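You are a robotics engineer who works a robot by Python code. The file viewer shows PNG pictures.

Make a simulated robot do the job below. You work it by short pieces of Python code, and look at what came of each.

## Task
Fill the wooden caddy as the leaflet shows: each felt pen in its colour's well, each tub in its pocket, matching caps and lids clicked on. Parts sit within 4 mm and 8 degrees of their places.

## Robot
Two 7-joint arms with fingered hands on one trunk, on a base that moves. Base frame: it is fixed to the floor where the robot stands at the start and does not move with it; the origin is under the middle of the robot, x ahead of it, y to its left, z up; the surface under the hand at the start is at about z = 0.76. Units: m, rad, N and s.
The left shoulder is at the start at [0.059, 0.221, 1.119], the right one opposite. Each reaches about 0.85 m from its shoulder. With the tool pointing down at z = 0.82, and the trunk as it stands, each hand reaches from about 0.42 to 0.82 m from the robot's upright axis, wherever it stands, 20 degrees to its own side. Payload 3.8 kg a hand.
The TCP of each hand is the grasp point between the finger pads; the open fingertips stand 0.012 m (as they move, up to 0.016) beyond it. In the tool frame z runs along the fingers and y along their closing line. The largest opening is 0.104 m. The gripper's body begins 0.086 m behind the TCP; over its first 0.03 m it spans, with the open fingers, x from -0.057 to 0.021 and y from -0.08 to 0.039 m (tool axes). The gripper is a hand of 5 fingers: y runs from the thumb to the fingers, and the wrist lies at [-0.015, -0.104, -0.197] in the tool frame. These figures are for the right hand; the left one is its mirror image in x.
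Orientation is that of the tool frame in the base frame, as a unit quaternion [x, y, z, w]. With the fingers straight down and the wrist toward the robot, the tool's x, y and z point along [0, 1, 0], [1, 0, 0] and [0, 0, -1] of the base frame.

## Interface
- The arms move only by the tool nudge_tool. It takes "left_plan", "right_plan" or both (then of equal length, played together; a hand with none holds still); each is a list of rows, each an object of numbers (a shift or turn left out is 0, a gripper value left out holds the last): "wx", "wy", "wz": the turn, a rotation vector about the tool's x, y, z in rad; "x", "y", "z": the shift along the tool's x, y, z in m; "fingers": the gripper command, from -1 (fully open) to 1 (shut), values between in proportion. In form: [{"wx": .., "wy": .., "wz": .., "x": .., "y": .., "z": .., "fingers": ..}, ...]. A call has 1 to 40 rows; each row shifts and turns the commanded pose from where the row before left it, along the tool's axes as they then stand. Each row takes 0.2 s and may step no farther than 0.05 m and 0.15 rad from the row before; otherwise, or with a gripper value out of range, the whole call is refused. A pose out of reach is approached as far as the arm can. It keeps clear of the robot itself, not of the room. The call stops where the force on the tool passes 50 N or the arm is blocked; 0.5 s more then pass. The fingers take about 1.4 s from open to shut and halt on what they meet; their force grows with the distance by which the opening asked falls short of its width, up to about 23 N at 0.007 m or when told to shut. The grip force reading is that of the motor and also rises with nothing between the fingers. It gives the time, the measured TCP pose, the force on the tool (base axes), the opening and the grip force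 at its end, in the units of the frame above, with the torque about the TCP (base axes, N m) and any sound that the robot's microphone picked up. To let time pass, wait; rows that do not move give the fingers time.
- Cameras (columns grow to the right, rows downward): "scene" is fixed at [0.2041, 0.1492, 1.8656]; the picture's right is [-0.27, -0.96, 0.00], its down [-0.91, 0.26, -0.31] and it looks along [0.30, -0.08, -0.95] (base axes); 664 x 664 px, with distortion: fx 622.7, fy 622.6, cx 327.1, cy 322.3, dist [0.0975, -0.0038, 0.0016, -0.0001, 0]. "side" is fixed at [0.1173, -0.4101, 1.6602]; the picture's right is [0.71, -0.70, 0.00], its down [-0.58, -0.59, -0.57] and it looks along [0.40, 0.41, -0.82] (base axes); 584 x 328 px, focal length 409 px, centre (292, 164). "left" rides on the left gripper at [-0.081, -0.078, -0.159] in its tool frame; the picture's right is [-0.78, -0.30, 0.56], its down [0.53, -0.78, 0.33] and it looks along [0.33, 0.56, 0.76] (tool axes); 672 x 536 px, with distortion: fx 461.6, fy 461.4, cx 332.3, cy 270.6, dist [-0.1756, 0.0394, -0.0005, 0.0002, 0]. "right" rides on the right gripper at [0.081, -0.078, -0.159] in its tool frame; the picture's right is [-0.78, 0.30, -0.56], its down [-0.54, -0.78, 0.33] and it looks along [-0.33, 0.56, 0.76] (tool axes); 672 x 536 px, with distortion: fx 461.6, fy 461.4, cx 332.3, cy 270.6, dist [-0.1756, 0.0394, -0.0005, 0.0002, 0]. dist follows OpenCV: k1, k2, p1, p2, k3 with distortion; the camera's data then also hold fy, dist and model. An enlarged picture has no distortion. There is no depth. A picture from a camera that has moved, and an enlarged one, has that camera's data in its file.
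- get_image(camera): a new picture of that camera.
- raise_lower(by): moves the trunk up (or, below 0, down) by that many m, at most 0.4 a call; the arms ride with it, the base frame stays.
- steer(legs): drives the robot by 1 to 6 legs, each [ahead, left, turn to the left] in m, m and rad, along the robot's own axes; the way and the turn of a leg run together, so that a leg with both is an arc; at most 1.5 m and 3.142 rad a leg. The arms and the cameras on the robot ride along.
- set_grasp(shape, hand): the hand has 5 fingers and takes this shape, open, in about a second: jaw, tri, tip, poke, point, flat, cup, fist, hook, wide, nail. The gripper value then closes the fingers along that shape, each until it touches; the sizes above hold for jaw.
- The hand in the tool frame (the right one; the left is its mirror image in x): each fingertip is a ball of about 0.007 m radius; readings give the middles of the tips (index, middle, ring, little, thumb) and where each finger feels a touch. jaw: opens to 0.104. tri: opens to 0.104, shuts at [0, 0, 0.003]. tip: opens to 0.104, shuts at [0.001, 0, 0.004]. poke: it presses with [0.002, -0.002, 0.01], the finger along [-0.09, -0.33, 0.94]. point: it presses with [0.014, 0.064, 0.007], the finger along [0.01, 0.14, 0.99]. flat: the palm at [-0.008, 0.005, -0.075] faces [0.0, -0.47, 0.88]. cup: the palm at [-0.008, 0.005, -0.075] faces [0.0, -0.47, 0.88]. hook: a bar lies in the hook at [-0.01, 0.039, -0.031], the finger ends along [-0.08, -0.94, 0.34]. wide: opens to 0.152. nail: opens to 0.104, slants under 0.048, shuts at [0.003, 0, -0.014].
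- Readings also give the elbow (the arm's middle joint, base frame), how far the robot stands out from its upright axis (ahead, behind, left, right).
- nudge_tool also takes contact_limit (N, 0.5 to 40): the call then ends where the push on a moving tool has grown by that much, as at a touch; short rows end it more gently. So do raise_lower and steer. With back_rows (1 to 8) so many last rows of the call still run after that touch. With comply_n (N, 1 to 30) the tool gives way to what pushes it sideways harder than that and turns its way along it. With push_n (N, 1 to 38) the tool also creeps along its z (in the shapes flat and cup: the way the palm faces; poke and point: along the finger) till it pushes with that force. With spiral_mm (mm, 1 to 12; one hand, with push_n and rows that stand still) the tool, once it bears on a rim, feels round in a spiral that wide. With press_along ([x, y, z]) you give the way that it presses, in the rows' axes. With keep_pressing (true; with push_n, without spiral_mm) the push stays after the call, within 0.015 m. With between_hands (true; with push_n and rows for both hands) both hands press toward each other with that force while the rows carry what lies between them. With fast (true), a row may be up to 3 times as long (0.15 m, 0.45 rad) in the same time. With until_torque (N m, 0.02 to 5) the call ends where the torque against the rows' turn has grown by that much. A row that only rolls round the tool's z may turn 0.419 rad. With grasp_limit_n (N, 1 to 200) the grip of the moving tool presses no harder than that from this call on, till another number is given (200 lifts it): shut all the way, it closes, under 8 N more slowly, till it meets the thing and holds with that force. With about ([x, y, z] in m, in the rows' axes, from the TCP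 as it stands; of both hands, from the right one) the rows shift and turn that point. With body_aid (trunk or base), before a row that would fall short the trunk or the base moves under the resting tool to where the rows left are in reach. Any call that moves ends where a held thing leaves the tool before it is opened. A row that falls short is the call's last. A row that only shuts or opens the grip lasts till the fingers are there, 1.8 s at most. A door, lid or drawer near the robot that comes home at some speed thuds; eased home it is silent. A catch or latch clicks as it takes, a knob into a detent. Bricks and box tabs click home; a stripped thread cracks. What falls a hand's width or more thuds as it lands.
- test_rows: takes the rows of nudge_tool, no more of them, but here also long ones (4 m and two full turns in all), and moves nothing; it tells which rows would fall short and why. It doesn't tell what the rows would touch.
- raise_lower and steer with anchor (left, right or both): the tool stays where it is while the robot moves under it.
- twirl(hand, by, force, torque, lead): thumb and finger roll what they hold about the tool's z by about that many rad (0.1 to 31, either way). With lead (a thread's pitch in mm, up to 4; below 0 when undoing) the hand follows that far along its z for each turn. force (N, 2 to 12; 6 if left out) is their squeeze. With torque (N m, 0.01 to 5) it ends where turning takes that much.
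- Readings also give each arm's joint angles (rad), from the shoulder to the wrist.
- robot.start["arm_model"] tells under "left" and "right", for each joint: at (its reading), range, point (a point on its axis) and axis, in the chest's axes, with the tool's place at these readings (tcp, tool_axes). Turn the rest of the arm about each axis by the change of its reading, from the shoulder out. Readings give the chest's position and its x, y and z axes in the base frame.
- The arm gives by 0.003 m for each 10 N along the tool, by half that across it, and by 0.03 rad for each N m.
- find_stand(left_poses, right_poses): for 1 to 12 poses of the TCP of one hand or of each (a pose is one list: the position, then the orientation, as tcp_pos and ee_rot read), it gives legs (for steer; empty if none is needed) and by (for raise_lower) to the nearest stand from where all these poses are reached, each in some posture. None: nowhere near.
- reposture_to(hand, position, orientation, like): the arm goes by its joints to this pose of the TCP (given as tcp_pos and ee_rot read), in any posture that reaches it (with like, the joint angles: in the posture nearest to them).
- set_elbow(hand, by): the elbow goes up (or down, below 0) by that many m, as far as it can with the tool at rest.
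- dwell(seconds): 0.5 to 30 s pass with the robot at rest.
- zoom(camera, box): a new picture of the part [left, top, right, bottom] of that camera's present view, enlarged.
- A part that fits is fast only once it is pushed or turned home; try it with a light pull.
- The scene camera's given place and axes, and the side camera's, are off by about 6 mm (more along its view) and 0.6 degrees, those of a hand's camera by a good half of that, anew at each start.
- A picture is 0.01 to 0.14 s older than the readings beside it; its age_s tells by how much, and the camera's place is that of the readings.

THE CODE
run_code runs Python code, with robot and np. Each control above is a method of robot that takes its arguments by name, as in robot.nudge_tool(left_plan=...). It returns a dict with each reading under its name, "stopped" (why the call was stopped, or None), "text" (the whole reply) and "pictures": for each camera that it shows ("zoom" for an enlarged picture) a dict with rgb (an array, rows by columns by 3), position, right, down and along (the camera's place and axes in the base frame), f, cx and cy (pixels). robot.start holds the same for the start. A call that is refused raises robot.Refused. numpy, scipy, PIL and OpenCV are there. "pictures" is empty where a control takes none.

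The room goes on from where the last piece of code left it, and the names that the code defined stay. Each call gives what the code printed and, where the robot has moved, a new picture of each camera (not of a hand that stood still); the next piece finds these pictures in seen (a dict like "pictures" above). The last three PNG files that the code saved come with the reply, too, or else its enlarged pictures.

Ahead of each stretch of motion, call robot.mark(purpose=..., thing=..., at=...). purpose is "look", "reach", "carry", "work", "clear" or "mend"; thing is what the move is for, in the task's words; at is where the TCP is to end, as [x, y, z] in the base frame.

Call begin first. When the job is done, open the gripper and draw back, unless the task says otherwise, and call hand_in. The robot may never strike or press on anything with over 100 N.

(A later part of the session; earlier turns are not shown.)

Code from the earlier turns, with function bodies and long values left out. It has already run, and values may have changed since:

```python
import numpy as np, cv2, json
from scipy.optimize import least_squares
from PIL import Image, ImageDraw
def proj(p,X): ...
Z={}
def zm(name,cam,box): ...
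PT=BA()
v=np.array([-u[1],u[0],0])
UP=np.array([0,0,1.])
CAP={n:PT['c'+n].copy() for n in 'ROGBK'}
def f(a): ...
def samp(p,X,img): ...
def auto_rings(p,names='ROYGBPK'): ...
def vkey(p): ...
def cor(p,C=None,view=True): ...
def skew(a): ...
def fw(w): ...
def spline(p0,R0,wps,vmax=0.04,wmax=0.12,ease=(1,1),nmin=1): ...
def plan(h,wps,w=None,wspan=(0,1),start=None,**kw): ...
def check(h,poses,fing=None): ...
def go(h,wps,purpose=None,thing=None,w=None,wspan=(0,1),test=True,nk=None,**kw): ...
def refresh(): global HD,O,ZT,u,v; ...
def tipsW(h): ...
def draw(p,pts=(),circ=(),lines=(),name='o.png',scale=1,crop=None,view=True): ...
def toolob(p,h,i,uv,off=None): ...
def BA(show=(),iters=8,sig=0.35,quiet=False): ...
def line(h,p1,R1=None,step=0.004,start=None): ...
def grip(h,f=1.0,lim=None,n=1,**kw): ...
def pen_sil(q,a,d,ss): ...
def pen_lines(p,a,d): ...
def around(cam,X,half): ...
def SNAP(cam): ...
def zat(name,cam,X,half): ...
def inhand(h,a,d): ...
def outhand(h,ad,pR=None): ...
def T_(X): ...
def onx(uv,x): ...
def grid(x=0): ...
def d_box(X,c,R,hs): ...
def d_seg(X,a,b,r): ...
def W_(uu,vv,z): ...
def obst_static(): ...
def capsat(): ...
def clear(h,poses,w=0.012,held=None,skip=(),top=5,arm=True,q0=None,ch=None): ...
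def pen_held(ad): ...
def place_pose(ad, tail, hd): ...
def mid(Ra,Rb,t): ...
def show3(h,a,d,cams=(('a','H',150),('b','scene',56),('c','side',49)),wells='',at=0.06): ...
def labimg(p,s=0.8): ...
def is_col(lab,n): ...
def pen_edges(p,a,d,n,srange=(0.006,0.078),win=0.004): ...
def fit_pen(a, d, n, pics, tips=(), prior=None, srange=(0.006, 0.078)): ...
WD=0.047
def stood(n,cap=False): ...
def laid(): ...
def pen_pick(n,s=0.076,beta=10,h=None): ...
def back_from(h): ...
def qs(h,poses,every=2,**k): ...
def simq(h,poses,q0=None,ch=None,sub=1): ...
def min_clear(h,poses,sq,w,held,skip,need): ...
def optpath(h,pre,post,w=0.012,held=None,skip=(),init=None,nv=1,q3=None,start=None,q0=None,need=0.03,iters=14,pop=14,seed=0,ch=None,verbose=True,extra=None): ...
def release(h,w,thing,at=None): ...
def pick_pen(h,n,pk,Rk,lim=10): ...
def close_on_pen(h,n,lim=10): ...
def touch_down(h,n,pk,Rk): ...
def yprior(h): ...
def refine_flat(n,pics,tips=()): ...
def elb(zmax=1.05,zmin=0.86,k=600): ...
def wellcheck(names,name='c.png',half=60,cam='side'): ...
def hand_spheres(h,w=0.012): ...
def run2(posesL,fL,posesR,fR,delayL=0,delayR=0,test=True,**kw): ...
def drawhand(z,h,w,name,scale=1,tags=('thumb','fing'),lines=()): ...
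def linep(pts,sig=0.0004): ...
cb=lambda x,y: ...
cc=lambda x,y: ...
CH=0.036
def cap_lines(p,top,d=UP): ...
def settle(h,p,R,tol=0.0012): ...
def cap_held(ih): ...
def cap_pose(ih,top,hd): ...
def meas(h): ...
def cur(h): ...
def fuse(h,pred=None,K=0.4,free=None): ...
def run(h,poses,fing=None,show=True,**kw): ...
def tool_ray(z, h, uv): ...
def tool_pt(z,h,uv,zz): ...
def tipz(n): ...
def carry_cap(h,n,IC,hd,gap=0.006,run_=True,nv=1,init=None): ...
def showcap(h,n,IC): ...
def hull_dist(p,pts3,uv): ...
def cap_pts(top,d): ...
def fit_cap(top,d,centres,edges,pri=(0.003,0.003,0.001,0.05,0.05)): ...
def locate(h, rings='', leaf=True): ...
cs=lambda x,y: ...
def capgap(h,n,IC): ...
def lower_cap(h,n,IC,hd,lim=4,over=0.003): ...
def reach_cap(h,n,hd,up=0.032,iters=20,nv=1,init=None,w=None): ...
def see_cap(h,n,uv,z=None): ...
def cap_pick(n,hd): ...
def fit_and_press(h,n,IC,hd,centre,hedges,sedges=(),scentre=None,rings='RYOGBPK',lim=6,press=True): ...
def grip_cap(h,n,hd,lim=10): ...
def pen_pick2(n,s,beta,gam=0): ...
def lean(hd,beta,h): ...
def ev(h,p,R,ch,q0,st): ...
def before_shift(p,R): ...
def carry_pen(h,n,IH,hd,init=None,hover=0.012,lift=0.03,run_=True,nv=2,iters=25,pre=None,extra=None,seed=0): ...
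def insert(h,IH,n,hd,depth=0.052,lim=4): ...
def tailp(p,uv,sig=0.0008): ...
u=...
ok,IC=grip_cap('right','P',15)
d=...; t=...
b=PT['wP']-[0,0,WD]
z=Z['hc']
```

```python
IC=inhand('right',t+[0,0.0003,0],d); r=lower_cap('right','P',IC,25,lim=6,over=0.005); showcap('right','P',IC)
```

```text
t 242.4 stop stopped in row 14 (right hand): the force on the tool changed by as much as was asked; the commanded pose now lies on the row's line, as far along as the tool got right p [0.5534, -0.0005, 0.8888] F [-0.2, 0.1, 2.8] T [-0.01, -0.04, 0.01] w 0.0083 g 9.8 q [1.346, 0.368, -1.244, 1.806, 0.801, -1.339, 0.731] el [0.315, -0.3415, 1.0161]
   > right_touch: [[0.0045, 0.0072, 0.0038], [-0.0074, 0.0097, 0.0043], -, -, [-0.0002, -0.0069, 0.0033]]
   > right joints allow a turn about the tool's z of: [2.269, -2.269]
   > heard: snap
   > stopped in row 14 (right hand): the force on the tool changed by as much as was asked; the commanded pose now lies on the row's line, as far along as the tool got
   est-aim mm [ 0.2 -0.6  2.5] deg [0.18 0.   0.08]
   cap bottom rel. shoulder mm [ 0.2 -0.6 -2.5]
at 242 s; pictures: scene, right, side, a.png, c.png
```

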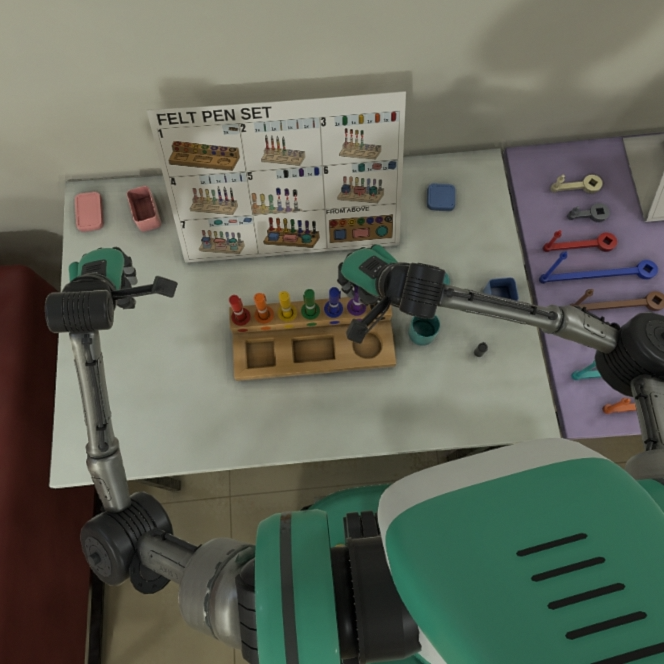

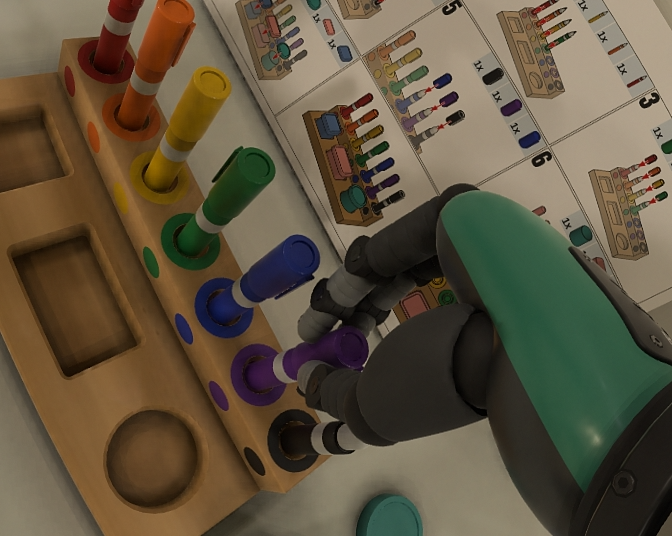

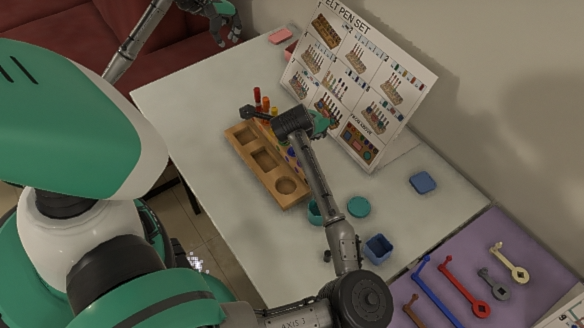

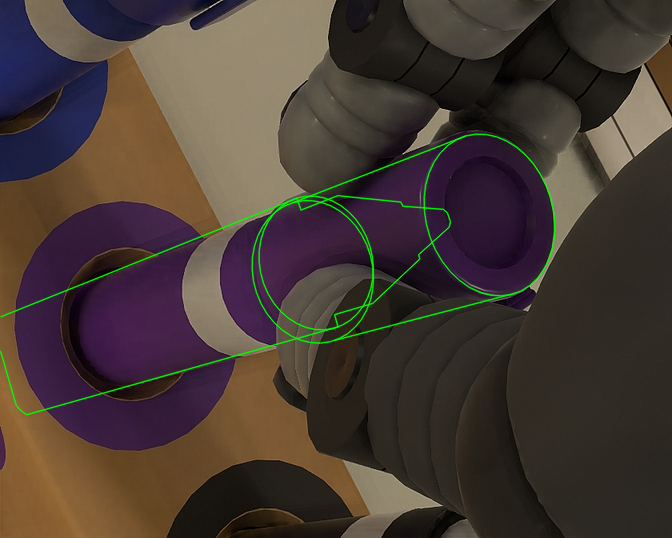

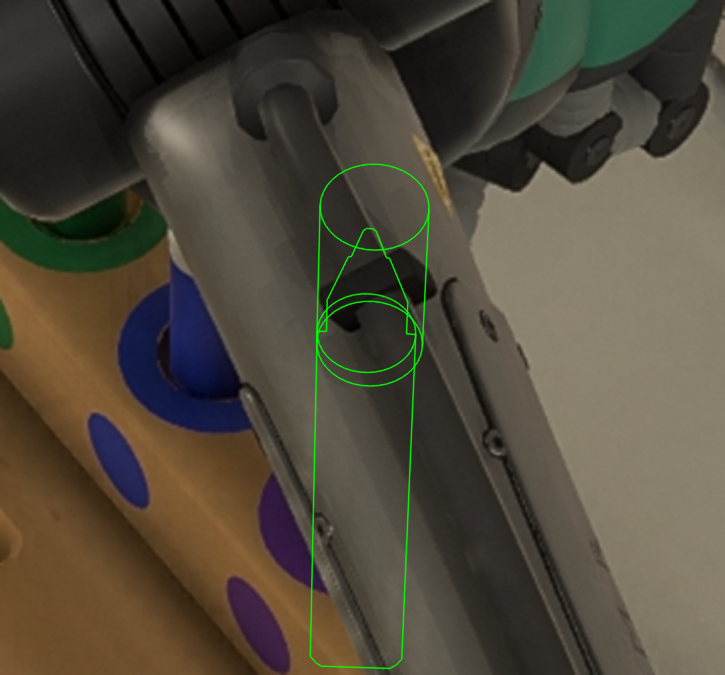

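```python
zm('R19_ro','right',[88,398,218,522]); zm('R19_re','right',[0,215,160,385])
z=zat('sp','scene',CAP['K']-[0,0,0.015],56); z2=dict(z); z2['rgb']=np.clip(z['rgb'].astype(float)*1.8,0,255).astype(np.uint8); draw(z2,lines=cap_lines(z,CAP['K']),name='a.png',scale=3,crop=[232,232,432,432])
```

```text
at 242 s; pictures: a.png
```

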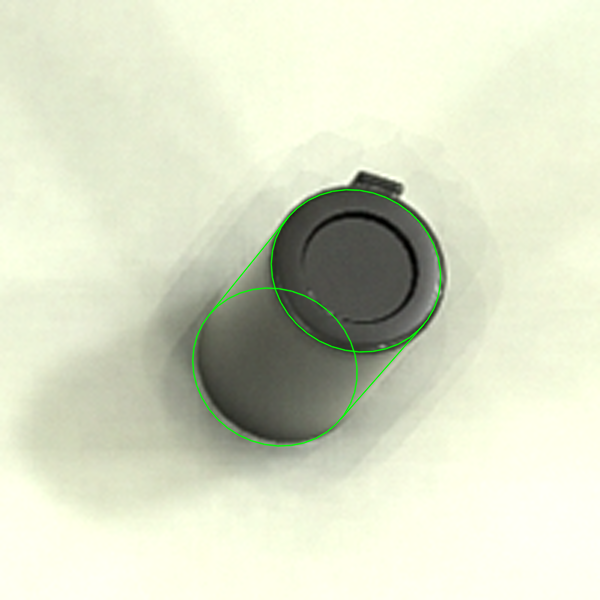

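```python
release('right',0.032,'purple cap'); stood('P',True)
wps=reach_cap('right','K',52)
```

```text
opened 0.0307 None None
   cost 15.6 via [[0.532, -0.057, 0.959]]
13 rows; every row is in reach | model: err 0.0000 margin 0.28 min elbow z 1.022 min wrist z 0.982 q end [ 0.9   1.19 -1.08  2.16  1.28 -0.83 -0.21]
   clear mm: ['capK-thumb 14 @10', 'penP-fing 16 @0', 'capK-fing 17 @10', 'penB-fing 17 @0', 'penP-thumb 19 @0']
     0 [ 1.36  0.36 -1.23  1.8   0.82 -1.36  0.73] el [ 0.32 -0.34  1.02] e 0.0000
     5 [ 1.28  0.83 -1.01  2.12  1.21 -1.26  0.3 ] el [ 0.23 -0.45  1.04] e 0.0000
     10 [ 0.96  1.22 -1.03  2.21  1.35 -0.91 -0.18] el [ 0.12 -0.5   1.04] e 0.0000
     11 [ 0.94  1.22 -1.04  2.2   1.34 -0.89 -0.18] el [ 0.12 -0.5   1.04] e 0.0000
t 246.9 stop None right p [0.4282, -0.2047, 0.8196] F [0.3, 0.3, 0.3] T [0.0, -0.02, -0.03] w 0.0308 g 0.0 q [0.92, 1.225, -1.016, 2.21, 1.34, -0.899, -0.187] el [0.1198, -0.5044, 1.0394]
   > right joints allow a turn about the tool's z of: [2.618, -3.142]
   est-aim mm [-1.7 -1.   1.6] deg [-0.03  0.2  -0.05]
at 247 s; pictures: scene, right, side, a.png
```

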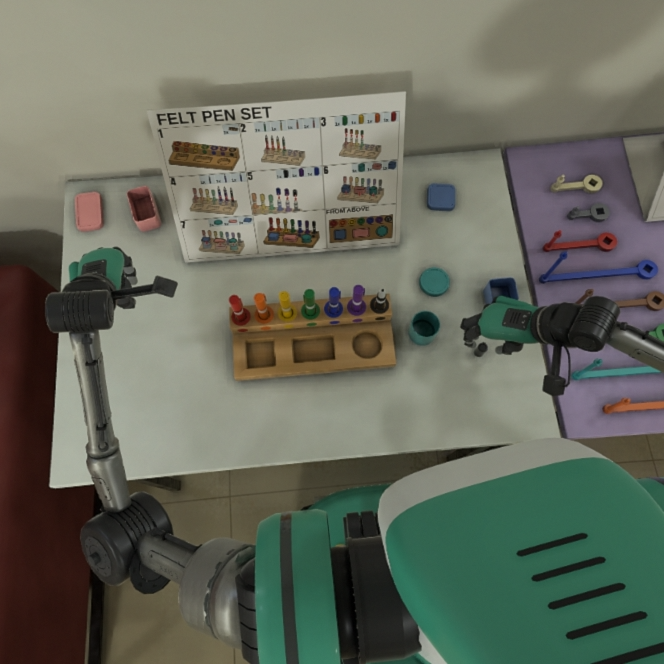

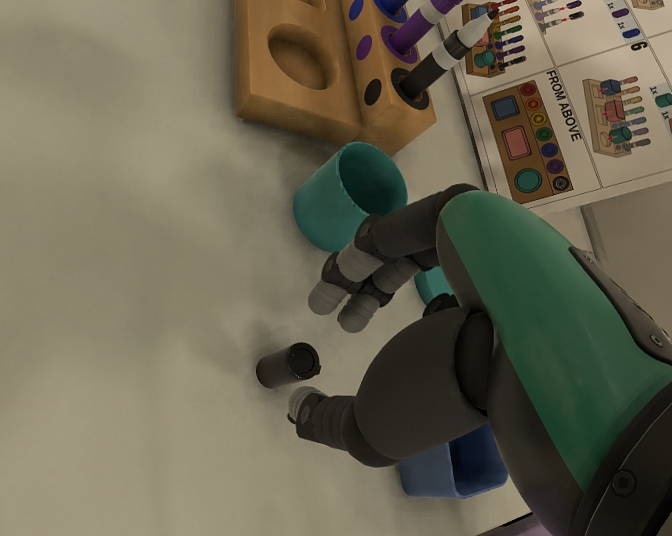

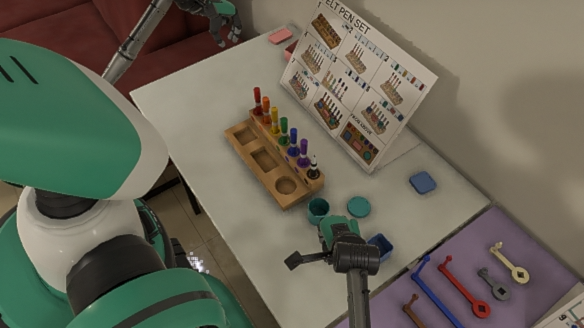

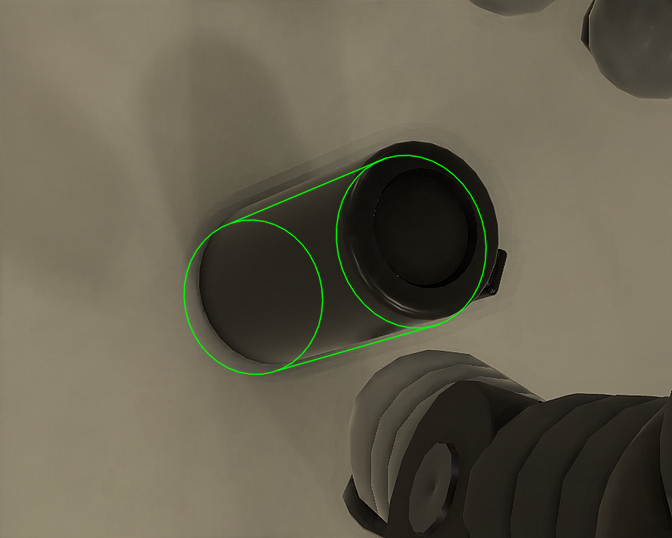

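```python
zm('R20_teal','right',[280,132,425,260]); zm('R20_btub','right',[385,405,520,515]); zm('R20_cad','right',[225,0,445,165])
see_cap('right','K',(425,227))
pc,Rc=cap_pick('K',52); ps,_=spline(*cur('right'),[(pc,Rc)],vmax=0.012); c=clear('right',ps,w=0.034)
ok,IC=grip_cap('right','K',52); print(ok,IC)
if ok: carry_cap('right','K',IC,40)
```

```text
cap seen off by mm [2.  1.3 0. ]
   clear mm: ['capK-thumb 5 @4', 'table-thumb 10 @4', 'table-fing 10 @4', 'capK-fing 11 @2', 'capK-curl 27 @4']
t 248.3 stop None right p [0.4328, -0.2011, 0.7822] F [-0.1, -0.2, 0.5] T [0.0, -0.01, -0.01] w 0.0308 g 0.0 q [0.867, 1.18, -1.054, 2.149, 1.272, -0.845, -0.208] el [0.1217, -0.4958, 1.0233]
   > right joints allow a turn about the tool's z of: [1.745, -3.142]
   est-aim mm [ 0.4  0.6 -1. ] deg [-0.02  0.13 -0.03]
t 249.6 stop None right p [0.4328, -0.2013, 0.7825] F [-0.1, 0.9, 0.3] T [0.03, 0.01, 0.02] w 0.0112 g 9.8 q [0.869, 1.18, -1.054, 2.15, 1.271, -0.845, -0.208] el [0.1217, -0.4958, 1.0233]
   > left_mean force: [-0.02, 0.29, -0.01]
   > right_mean force: [-0.01, -0.2, 0.31]
   > right_touch: [[0.0054, 0.0088, 0.004], [-0.006, 0.0084, 0.004], -, -, [-0.0001, -0.0064, 0.0018]]
   > right joints allow a turn about the tool's z of: [1.745, -3.142]
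   tips [[0.0087, 0.0131, 0.0041], [-0.0085, 0.0128, 0.0032], [-0.0243, -0.007, -0.0575], [-0.0365, -0.0081, -0.0639], [0.0005, -0.012, 0.0028]]
   touch [[0.0054, 0.0088, 0.004], [-0.006, 0.0084, 0.004], None, None, [-0.0001, -0.0064, 0.0018]]
True (array([ 0.    , -0.0003, -0.0125]), array([ 0.0016, -0.0016, -1.    ]))
   cost 11.2 via [[0.485, -0.149, 0.902]]
11 rows; every row is in reach | model: err 0.0000 margin 0.31 min elbow z 1.006 min wrist z 0.993 q end [ 1.27  0.5  -1.13  1.83  1.   -1.24  0.33]
   clear mm: ['penK-HELD 3 @6', 'penP-fing 16 @6', 'penK-thumb 18 @6', 'penK-fing 19 @6', 'penP-HELD 25 @6']
     0 [ 0.89  1.18 -1.04  2.17  1.29 -0.87 -0.2 ] el [ 0.12 -0.5   1.03] e 0.0000
     5 [ 1.22  0.8  -1.    2.04  1.23 -1.24  0.16] el [ 0.23 -0.44  1.02] e 0.0000
     9 [ 1.33  0.49 -1.09  1.83  1.06 -1.3   0.34] el [ 0.3  -0.38  1.02] e 0.0000
t 252.1 stop None right p [0.5506, -0.0427, 0.9271] F [0.3, -1.0, 0.0] T [0.02, 0.0, -0.01] w 0.0098 g 9.8 q [1.351, 0.501, -1.114, 1.833, 1.068, -1.292, 0.349] el [0.2998, -0.3784, 1.0242]
   > right_touch: [[0.0061, 0.0084, 0.0039], [-0.0057, 0.0078, 0.0035], -, -, [0.0008, -0.0062, 0.003]]
   > right joints allow a turn about the tool's z of: [3.142, -2.269]
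   est-aim mm [ 1.1 -0.2  1.7] deg [-0.16 -0.22 -0.04]
at 252 s; pictures: scene, right, side, a.png, c.png
```

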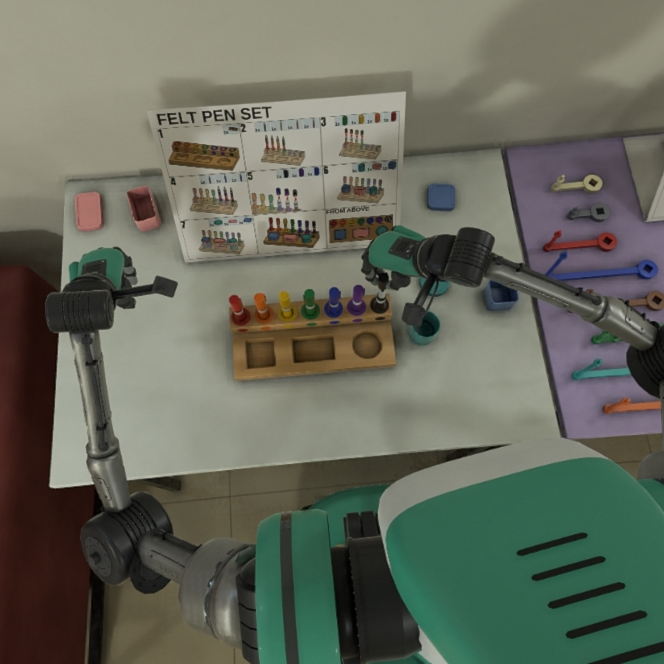

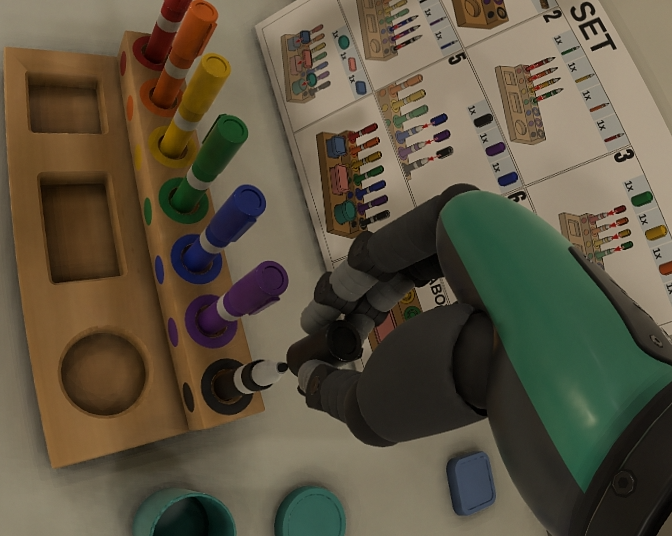

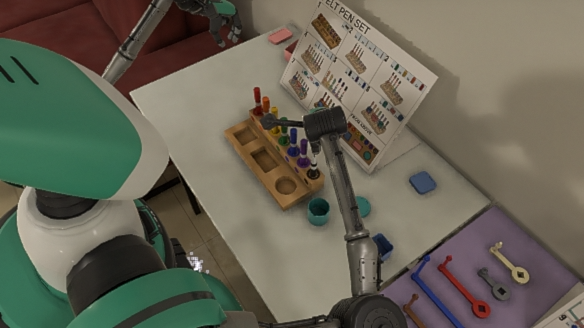

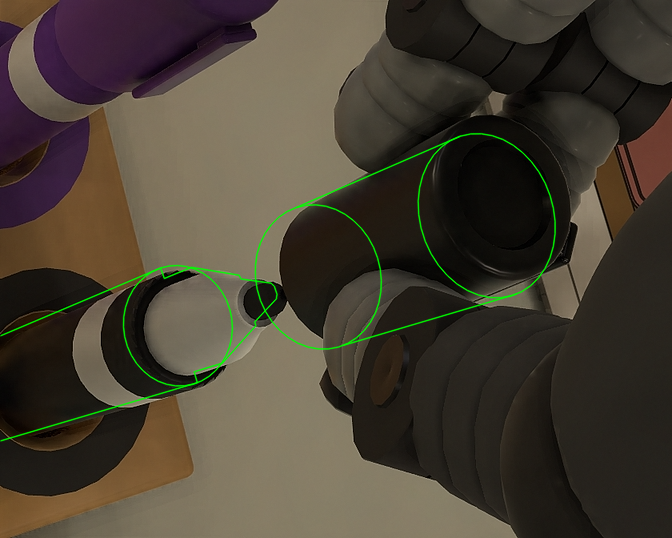

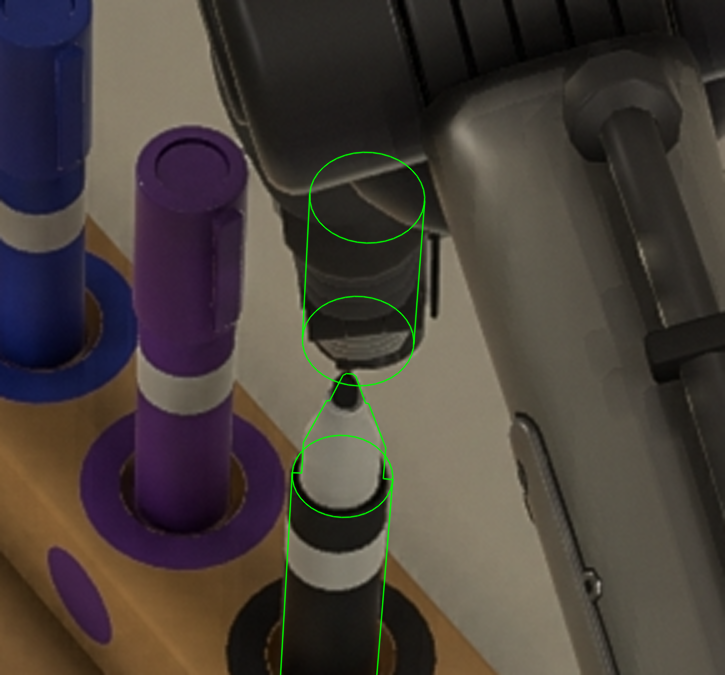

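```python
zm('R21_ro','right',[45,315,165,430]); zm('R21_re','right',[20,160,150,295]); zm('R21_sq','right',[10,55,125,150]); zm('R21_blid','right',[425,440,520,525]); zm('R21_t','right',[125,470,355,536])
IC=fit_and_press('right','K',IC,40,(504,195),[(279,262),(285,232),(305,207),(290,300),(310,330),(570,205),(540,130),(380,171)],[(424,300),(421,340),(380,369)],rings='OYGBPK')
```

```text
left [ 2.4 -1.5 -6.4] [ 0.09 -0.17  0.21] +- [0.4 0.4 0.5]
right [ 1.8 -1.1 -2.8] [-0.36 -0.47  0.2 ] +- [0.4 0.4 0.5]
n 472 median mm 0.08 bad [('tG', 'side', 1.8), ('lB', 'right', 1.7), ('tP', 'scene', 1.3), ('tY', 'left', 1.5), ('lT', 'right', 1.9), ('L32', 'right', 1.9)] tool []
view corr max mm 1.0
table z 0.7604 well top 0.8173 HD -9.45
   located with 14 leaf pts ['Y', 'G', 'B', 'P', 'K'] rings; TCP-reading mm [-0.8  0.7  0.2]
   cap fit res [ 1.5 -0.7  0.   0.2  0.4 -0.6  0.8  0.2  2.5 -0.9 -0.2  0.1  0.4]
   bottom-tip mm [3.7 0.1 8.9] axis [-0.0008  0.0478  0.9989]
   in hand (array([-0.0012,  0.003 , -0.0129]), array([ 0.0329,  0.0296, -0.999 ]))
t 255.6 stop stopped in row 14 (right hand): the force on the tool changed by as much as was asked; the commanded pose now lies on the row's line, as far along as the tool got right p [0.5467, -0.0439, 0.8902] F [-0.3, -0.8, 2.6] T [0.04, -0.02, -0.01] w 0.0099 g 10.3 q [1.257, 0.545, -1.124, 1.857, 1.026, -1.189, 0.333] el [0.2826, -0.3862, 1.0053]
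   > right_touch: [[0.0057, 0.0079, 0.0045], [-0.006, 0.0082, 0.0044], -, -, [0.0007, -0.0071, 0.0034]]
   > right joints allow a turn about the tool's z of: [2.793, -2.967]
   > heard: snap
   > stopped in row 14 (right hand): the force on the tool changed by as much as was asked; the commanded pose now lies on the row's line, as far along as the tool got
   est-aim mm [ 0.3 -0.4  4.4] deg [-0.01 -0.1   0.08]
   cap bottom rel. shoulder mm [ 0.3 -0.4 -0.6]
at 256 s; pictures: scene, right, side, b.png, a.png, c.png
```

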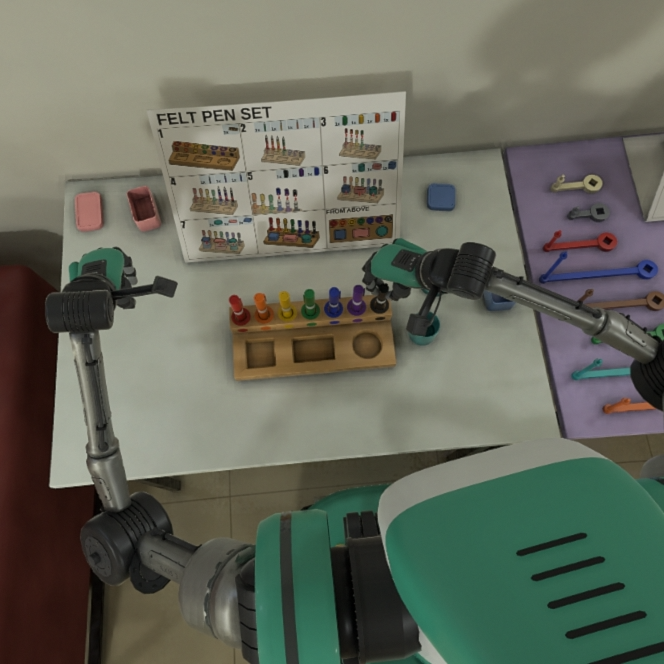

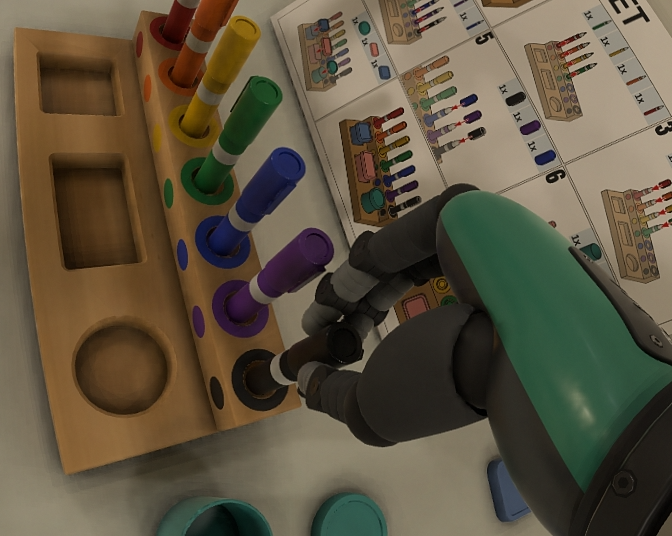

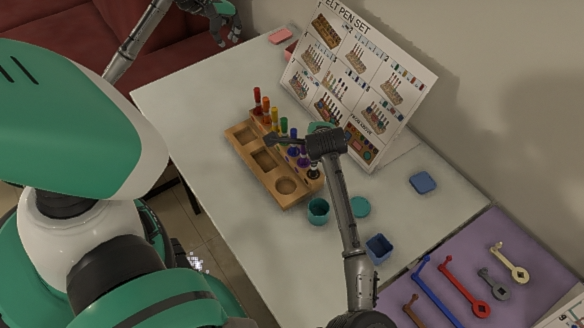

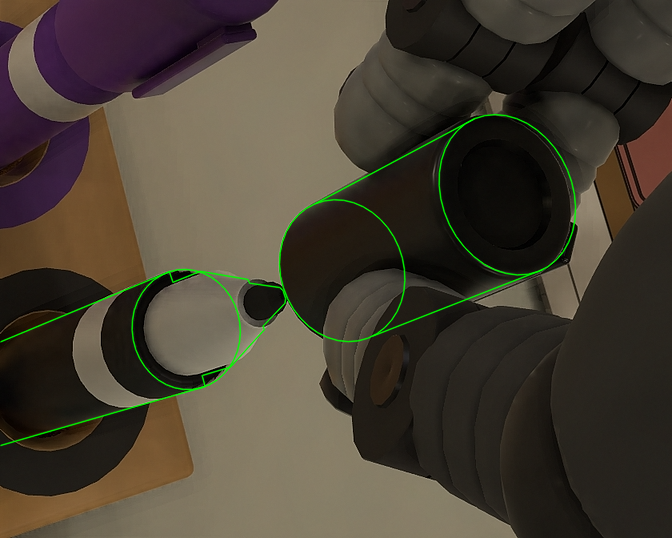

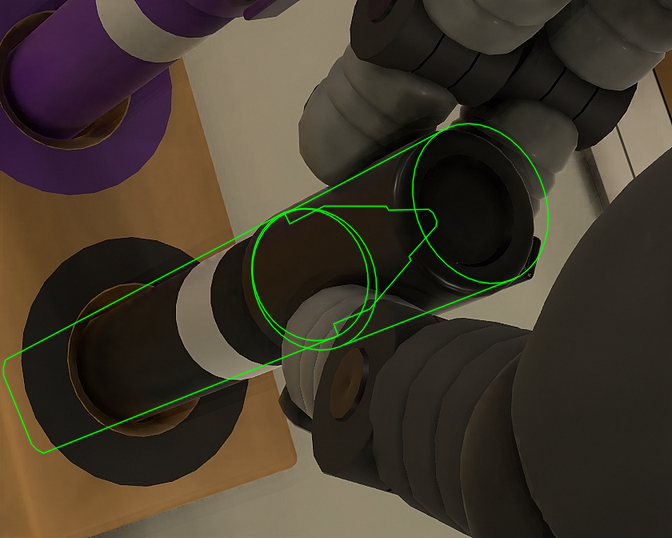

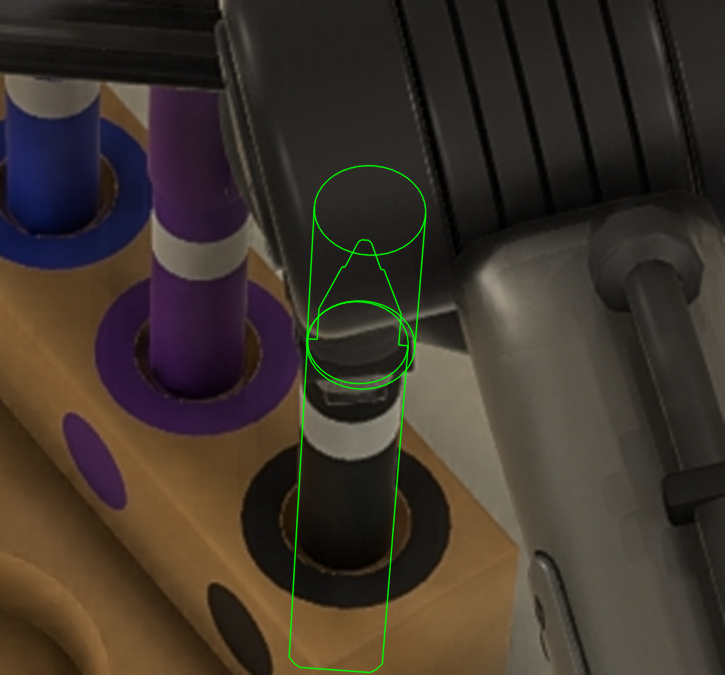

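```python
locate('right','OYGBPK')
zm('R22_ro','right',[55,305,190,425]); zm('R22_re','right',[30,140,165,280]); zm('R22_sq','right',[20,35,140,130]); zm('R22_t','right',[145,480,400,536])
def save(name,fn,gain=1.0,crop=None,scale=1):
    im=np.clip(Z[name]['rgb'].astype(float)*gain,0,255).astype(np.uint8)
    if crop: im=im[crop[1]:crop[3],crop[0]:crop[2]]
    Image.fromarray(cv2.resize(im,None,fx=scale,fy=scale,interpolation=cv2.INTER_CUBIC)).save(fn)
save('R22_ro','a.png',1.5); save('R22_re','b.png',1.5); save('R22_sq','c.png',1.5)
```

```text
left [ 2.4 -1.5 -6.3] [ 0.08 -0.17  0.21] +- [0.4 0.4 0.5]
right [ 1.8 -1.2 -2.8] [-0.38 -0.47  0.2 ] +- [0.4 0.4 0.5]
n 486 median mm 0.08 bad [('tG', 'side', 1.8), ('lB', 'right', 1.7), ('tP', 'scene', 1.3), ('tY', 'left', 1.5), ('lT', 'right', 1.9), ('L32', 'right', 1.9)] tool []
view corr max mm 1.1
table z 0.7603 well top 0.8172 HD -9.45
   located with 9 leaf pts ['Y', 'G', 'B', 'P', 'K'] rings; TCP-reading mm [ 0.1  0.3 -0. ]
at 256 s; pictures: a.png, b.png, c.png
```

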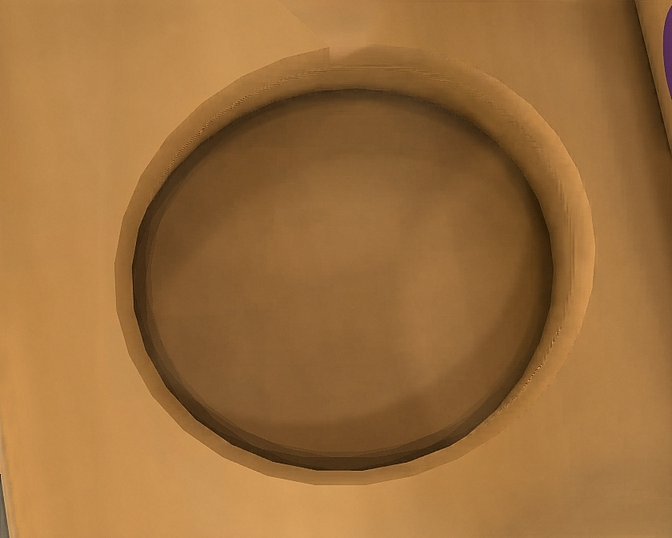

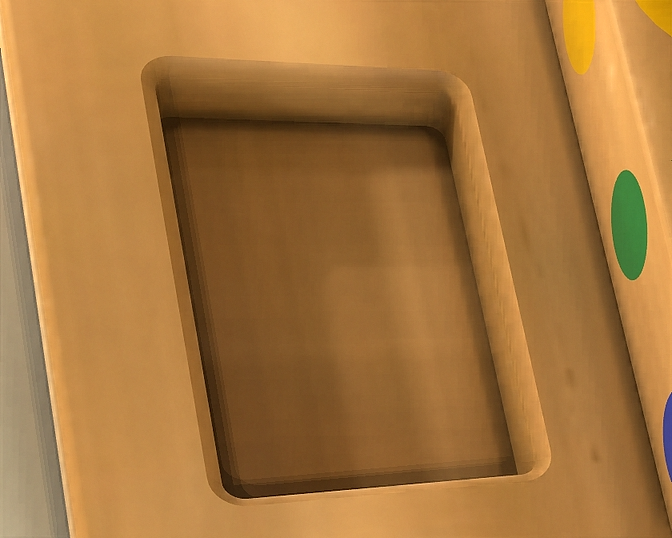

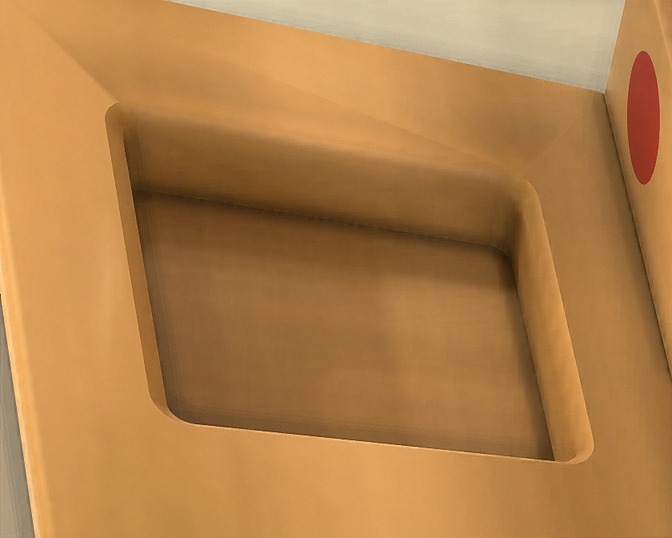

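```python
save('S_pro','a.png',1.6); save('S_pre','b.png',1.6); save('S_psq','c.png',1.6)
```

```text
at 256 s; pictures: a.png, b.png, c.png
```

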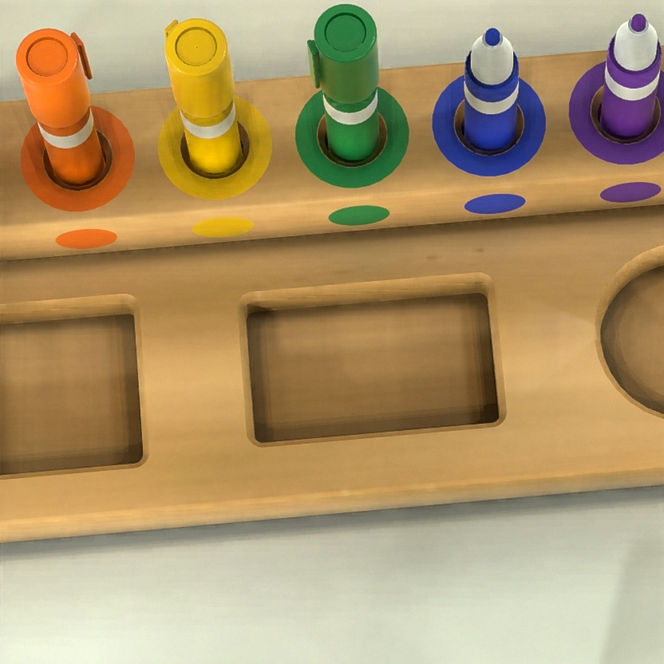

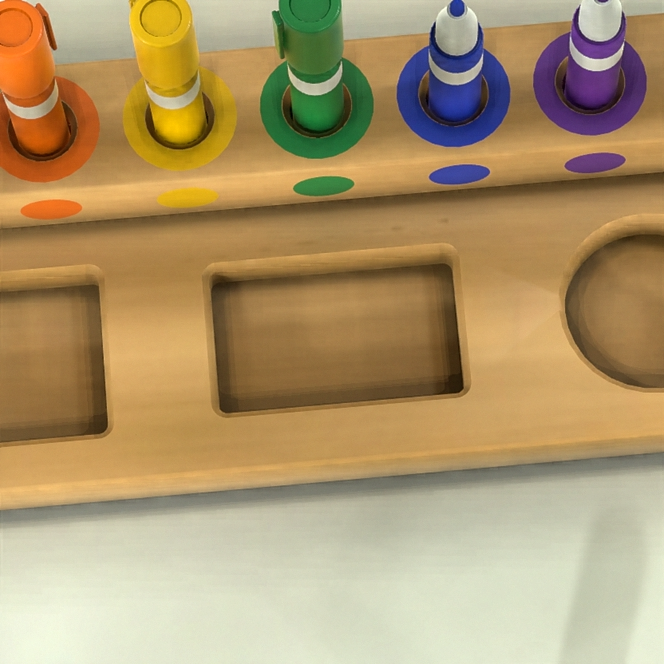

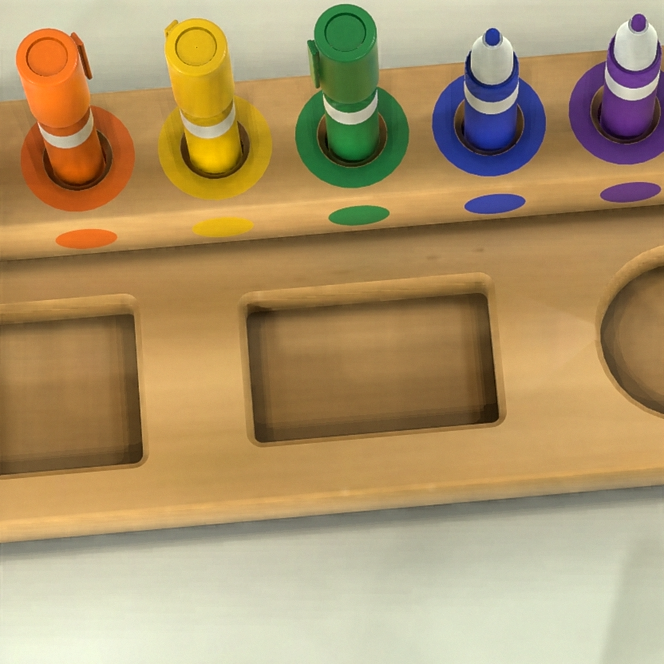

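```python
save('D_pro','a.png',1.6,scale=1.5); save('D_pre','b.png',1.6,scale=1.5); save('D_psq','c.png',1.6,scale=1.5)
```

```text
at 256 s; pictures: a.png, b.png, c.png
```

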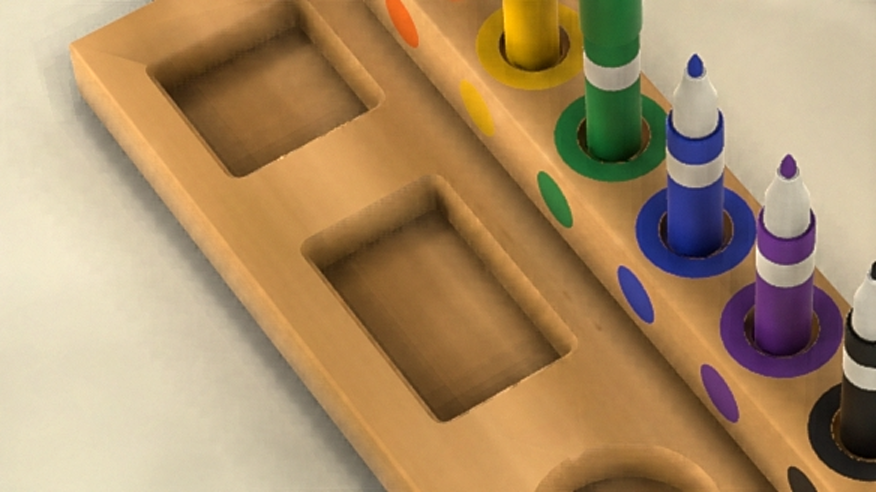

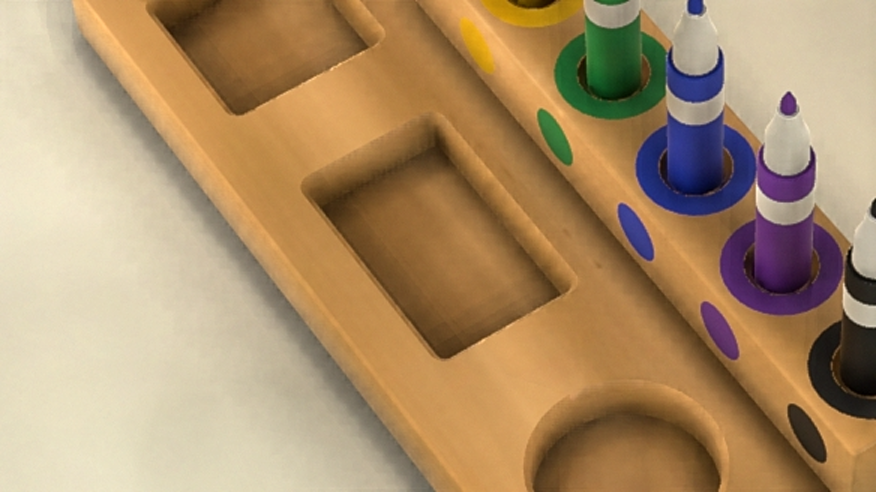

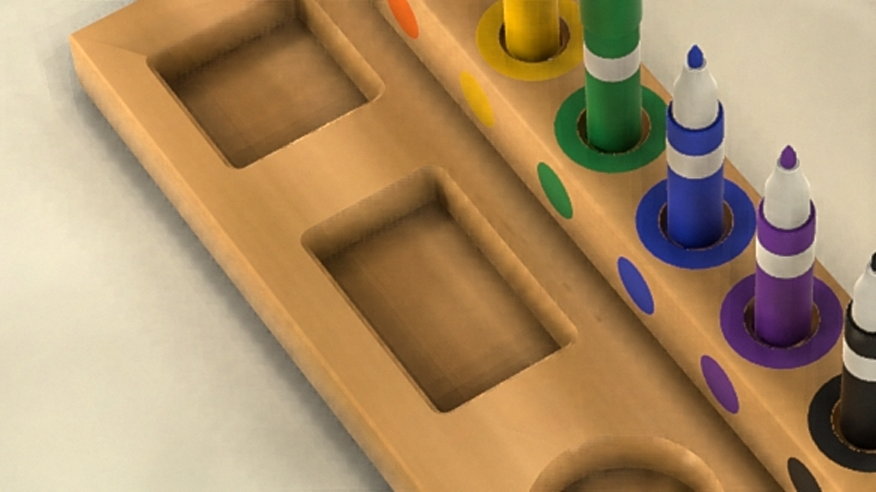

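```python
def rr2(a,b,r,n=8):
    P=[]
    for k,(sx,sy) in enumerate(((1,1),(-1,1),(-1,-1),(1,-1))):
        th=np.linspace(0,np.pi/2,n)+k*np.pi/2; P.append(np.c_[sx*(a-r)+r*np.cos(th),sy*(b-r)+r*np.sin(th)])
    P=np.concatenate(P); return np.r_[P,P[:1]]
def rr3(c,R,a,b,r,z=0,n=8):
    P=rr2(a,b,r,n); return np.array(c)+np.c_[P,np.full(len(P),z)]@R.T
def poly_dist(P,uv):
    # signed distance (px) of points from a closed convex polyline
    A=P[:-1]; e=P[1:]-A; L_=np.linalg.norm(e,axis=1); ok=L_>1e-6; A=A[ok]; e=e[ok]; n=np.c_[e[:,1],-e[:,0]]/L_[ok][:,None]
    if ((P[:-1].mean(0)-A)*n).sum(1).mean()>0: n=-n
    return ((np.array(uv,float)[:,None,:]-A[None])*n[None]).sum(2).max(1)
def edge_res(p,X,uv,sig=0.00025):
    q=cor(p); s=np.linalg.norm(X.mean(0)-q['position'])/p['f']; return poly_dist(proj(q,X),uv)*s/max(sig,1.2*s)
RC=np.array([u,v,UP]).T
def pk_lines(x,k,lev):
    zd,c,czz,zf=x[:4]; uc,vc,a,b,r=x[4+5*k:9+5*k]
    if k==2: b=a; r=a
    o,z={'o':(c,zd),'i':(0,zd-czz),'f':(0,zf)}[lev]; return rr3(W_(uc,vc,0),RC,a+o,b+o,r+o,z,n=16 if k==2 else 8)
h15=lambda L_: [(x/1.5,y/1.5) for x,y in L_]
POBS=[('R22_ro',2,'o',[(115,275),(120,235),(150,160),(200,102),(262,65),(327,47),(592,230),(594,262),(585,310),(560,365),(440,464),(380,482),(335,485),(290,479),(240,462),(190,430),(150,385),(125,335)]),
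('R22_ro',2,'i',[(132,280),(135,240),(150,200),(137,325),(160,375),(200,421),(250,452),(300,468),(345,471),(400,464),(450,445)]),
('R22_ro',2,'f',[(230,122),(300,93),(350,89),(420,98),(480,128),(530,185),(552,260),(548,315),(520,380)]),
('R22_re',1,'o',[(141,80),(165,220),(190,370),(208,480),(170,56),(300,62),(430,68),(471,95),(500,230),(530,365),(551,460),(245,505),(400,492),(525,481),(148,62),(220,498),(545,476)]),
('R22_re',1,'i',[(157,90),(180,240),(200,360),(219,480),(245,498),(380,487),(515,475)]),
('R22_re',1,'f',[(175,117),(300,122),(425,126),(447,145),(480,300),(515,465)]),
('R22_sq',0,'o',[(105,120),(128,260),(150,395),(540,205),(565,320),(593,440),(200,425),(380,444),(560,463),(112,105),(165,414),(586,459),(525,180)]),
('R22_sq',0,'i',[(123,135),(145,280),(167,405)]),
('R22_sq',0,'f',[(140,191),(320,220),(500,250),(513,270),(533,370),(553,455)]),
('S_pre',1,'o',[(203,280),(212,400),(225,262),(440,243),(458,260),(470,380),(230,417),(455,397)]),
('S_pre',1,'i',[(230,412),(450,392),(463,380),(211,290),(219,400)]),('S_pre',1,'f',[(225,281),(440,265)]),
('S_pre',0,'o',[(102,280),(112,420),(10,270),(85,264),(10,446),(95,438)]),('S_pre',0,'i',[(99,290),(107,420)]),('S_pre',0,'f',[(10,291),(90,285)]),
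('S_pre',2,'o',[(560,300),(575,255),(610,222),(650,213),(580,360),(630,389)]),('S_pre',2,'i',[(566,305),(585,358),(640,387)]),('S_pre',2,'f',[(600,248),(650,235)]),
('D_pre',1,'o',h15([(470,350),(555,300),(330,168),(420,117),(460,135),(560,258)])),('D_psq',0,'o',h15([(270,156),(360,108),(148,66),(372,70)])),('D_pre',2,'o',h15([(524,470),(560,400),(625,379),(700,410),(729,470)]))]
x0=np.array([0.78,0.002,0.002,0.768, -0.095,-0.062,0.024,0.024,0.003, 0,-0.062,0.036,0.022,0.003, 0.098,-0.062,0.026,0.026,0.026])
def pres(x): return np.concatenate([edge_res(Z[n],pk_lines(x,k,l),uv) for n,k,l,uv in POBS]+[(x-x0)/0.01])
sP=least_squares(pres,x0,loss='soft_l1',x_scale=0.001,diff_step=None,jac=lambda x:np.array([(pres(x+e)-pres(x-e))/2e-4 for e in np.eye(len(x))*1e-4]).T); xP=sP.x
print('deck,chamfer,cz,floor',(xP[:4]*1000).round(1)); print((xP[4:].reshape(3,5)*1000).round(1))
for n,k,l,uv in POBS: print(n,k,l,edge_res(Z[n],pk_lines(xP,k,l),uv).round(1))
for n,fn in (('R19_ro','a.png'),('R21_re','b.png'),('R15_sq','c.png')):
    z=dict(Z[n]); z['rgb']=np.clip(z['rgb']*1.5,0,255).astype(np.uint8); draw(z,lines=[pk_lines(xP,k,l) for k in range(3) for l in 'of'],name=fn)
```

```text
deck,chamfer,cz,floor [786.4   1.9   2.4 771.4]
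[[-98.2 -62.7  25.9  26.    2.5]
 [  0.1 -62.8  38.   23.    2.2]
 [ 98.3 -62.8  27.   26.   26. ]]
R22_ro 2 o [ 0.1 -0.4  0.5  1.5  1.1  0.4 -0.5  0.3 -0.1 -0.  -0.2  0.7  0.6  0.  -0.6 -1.3 -1.5 -0.9]
R22_ro 2 i [-0.2  0.4 -0.8  0.3 -0.6 -0.5 -0.   0.8  0.6  0.8  0.4]
R22_ro 2 f [ 0.1  0.8 -0.5  0.1  0.3 -0.  -0.1  0.4  1. ]
R22_re 1 o [ 0.2 -0.2 -0.2  0.1  0.6  1.4  2.2  0.6 -0.2 -0.3  0.1 -0.   0.7  1.  -0.4 -0.6  2. ]
R22_re 1 i [-1.4  0.4  0.6  1.6 -0.7  0.  -0. ]
R22_re 1 f [ 0.4 -0.1  0.2  0.9  0.4 -0.2]
R22_sq 0 o [ 0.1 -0.   0.1  0.7  0.   0.6 -0.3  0.1  0.5  0.5 -0.1 -0.1 -0.2]
R22_sq 0 i [-0.8  0.6 -0.4]
R22_sq 0 f [-0.1 -0.2  0.2  0.5 -1.   0. ]
S_pre 1 o [-0.5 -0.4 -0.7 -0.4 -0.8 -0.7  0.3  0.1]
S_pre 1 i [-0.5 -1.  -1.1 -1.2 -0.8]
S_pre 1 f [ 0.2 -2. ]
S_pre 0 o [-1.2 -0.7  0.2 -0.2  0.4 -0. ]
S_pre 0 i [0.6 0. ]
S_pre 0 f [-0.4 -1.1]
S_pre 2 o [-1.2 -2.4 -0.5 -0.5  1.3  0.3]
S_pre 2 i [-1.1  0.8  0.4]
S_pre 2 f [-0.9 -1.7]
D_pre 1 o [ 0.6 -0.2 -2.3 -1.1 -0.3 -1.5]
D_psq 0 o [ 0.9  0.8  0.2 -0.9]
D_pre 2 o [ 0.3  0.1 -0.2 -2.7 -0.4]
at 256 s; pictures: a.png, b.png, c.png
```

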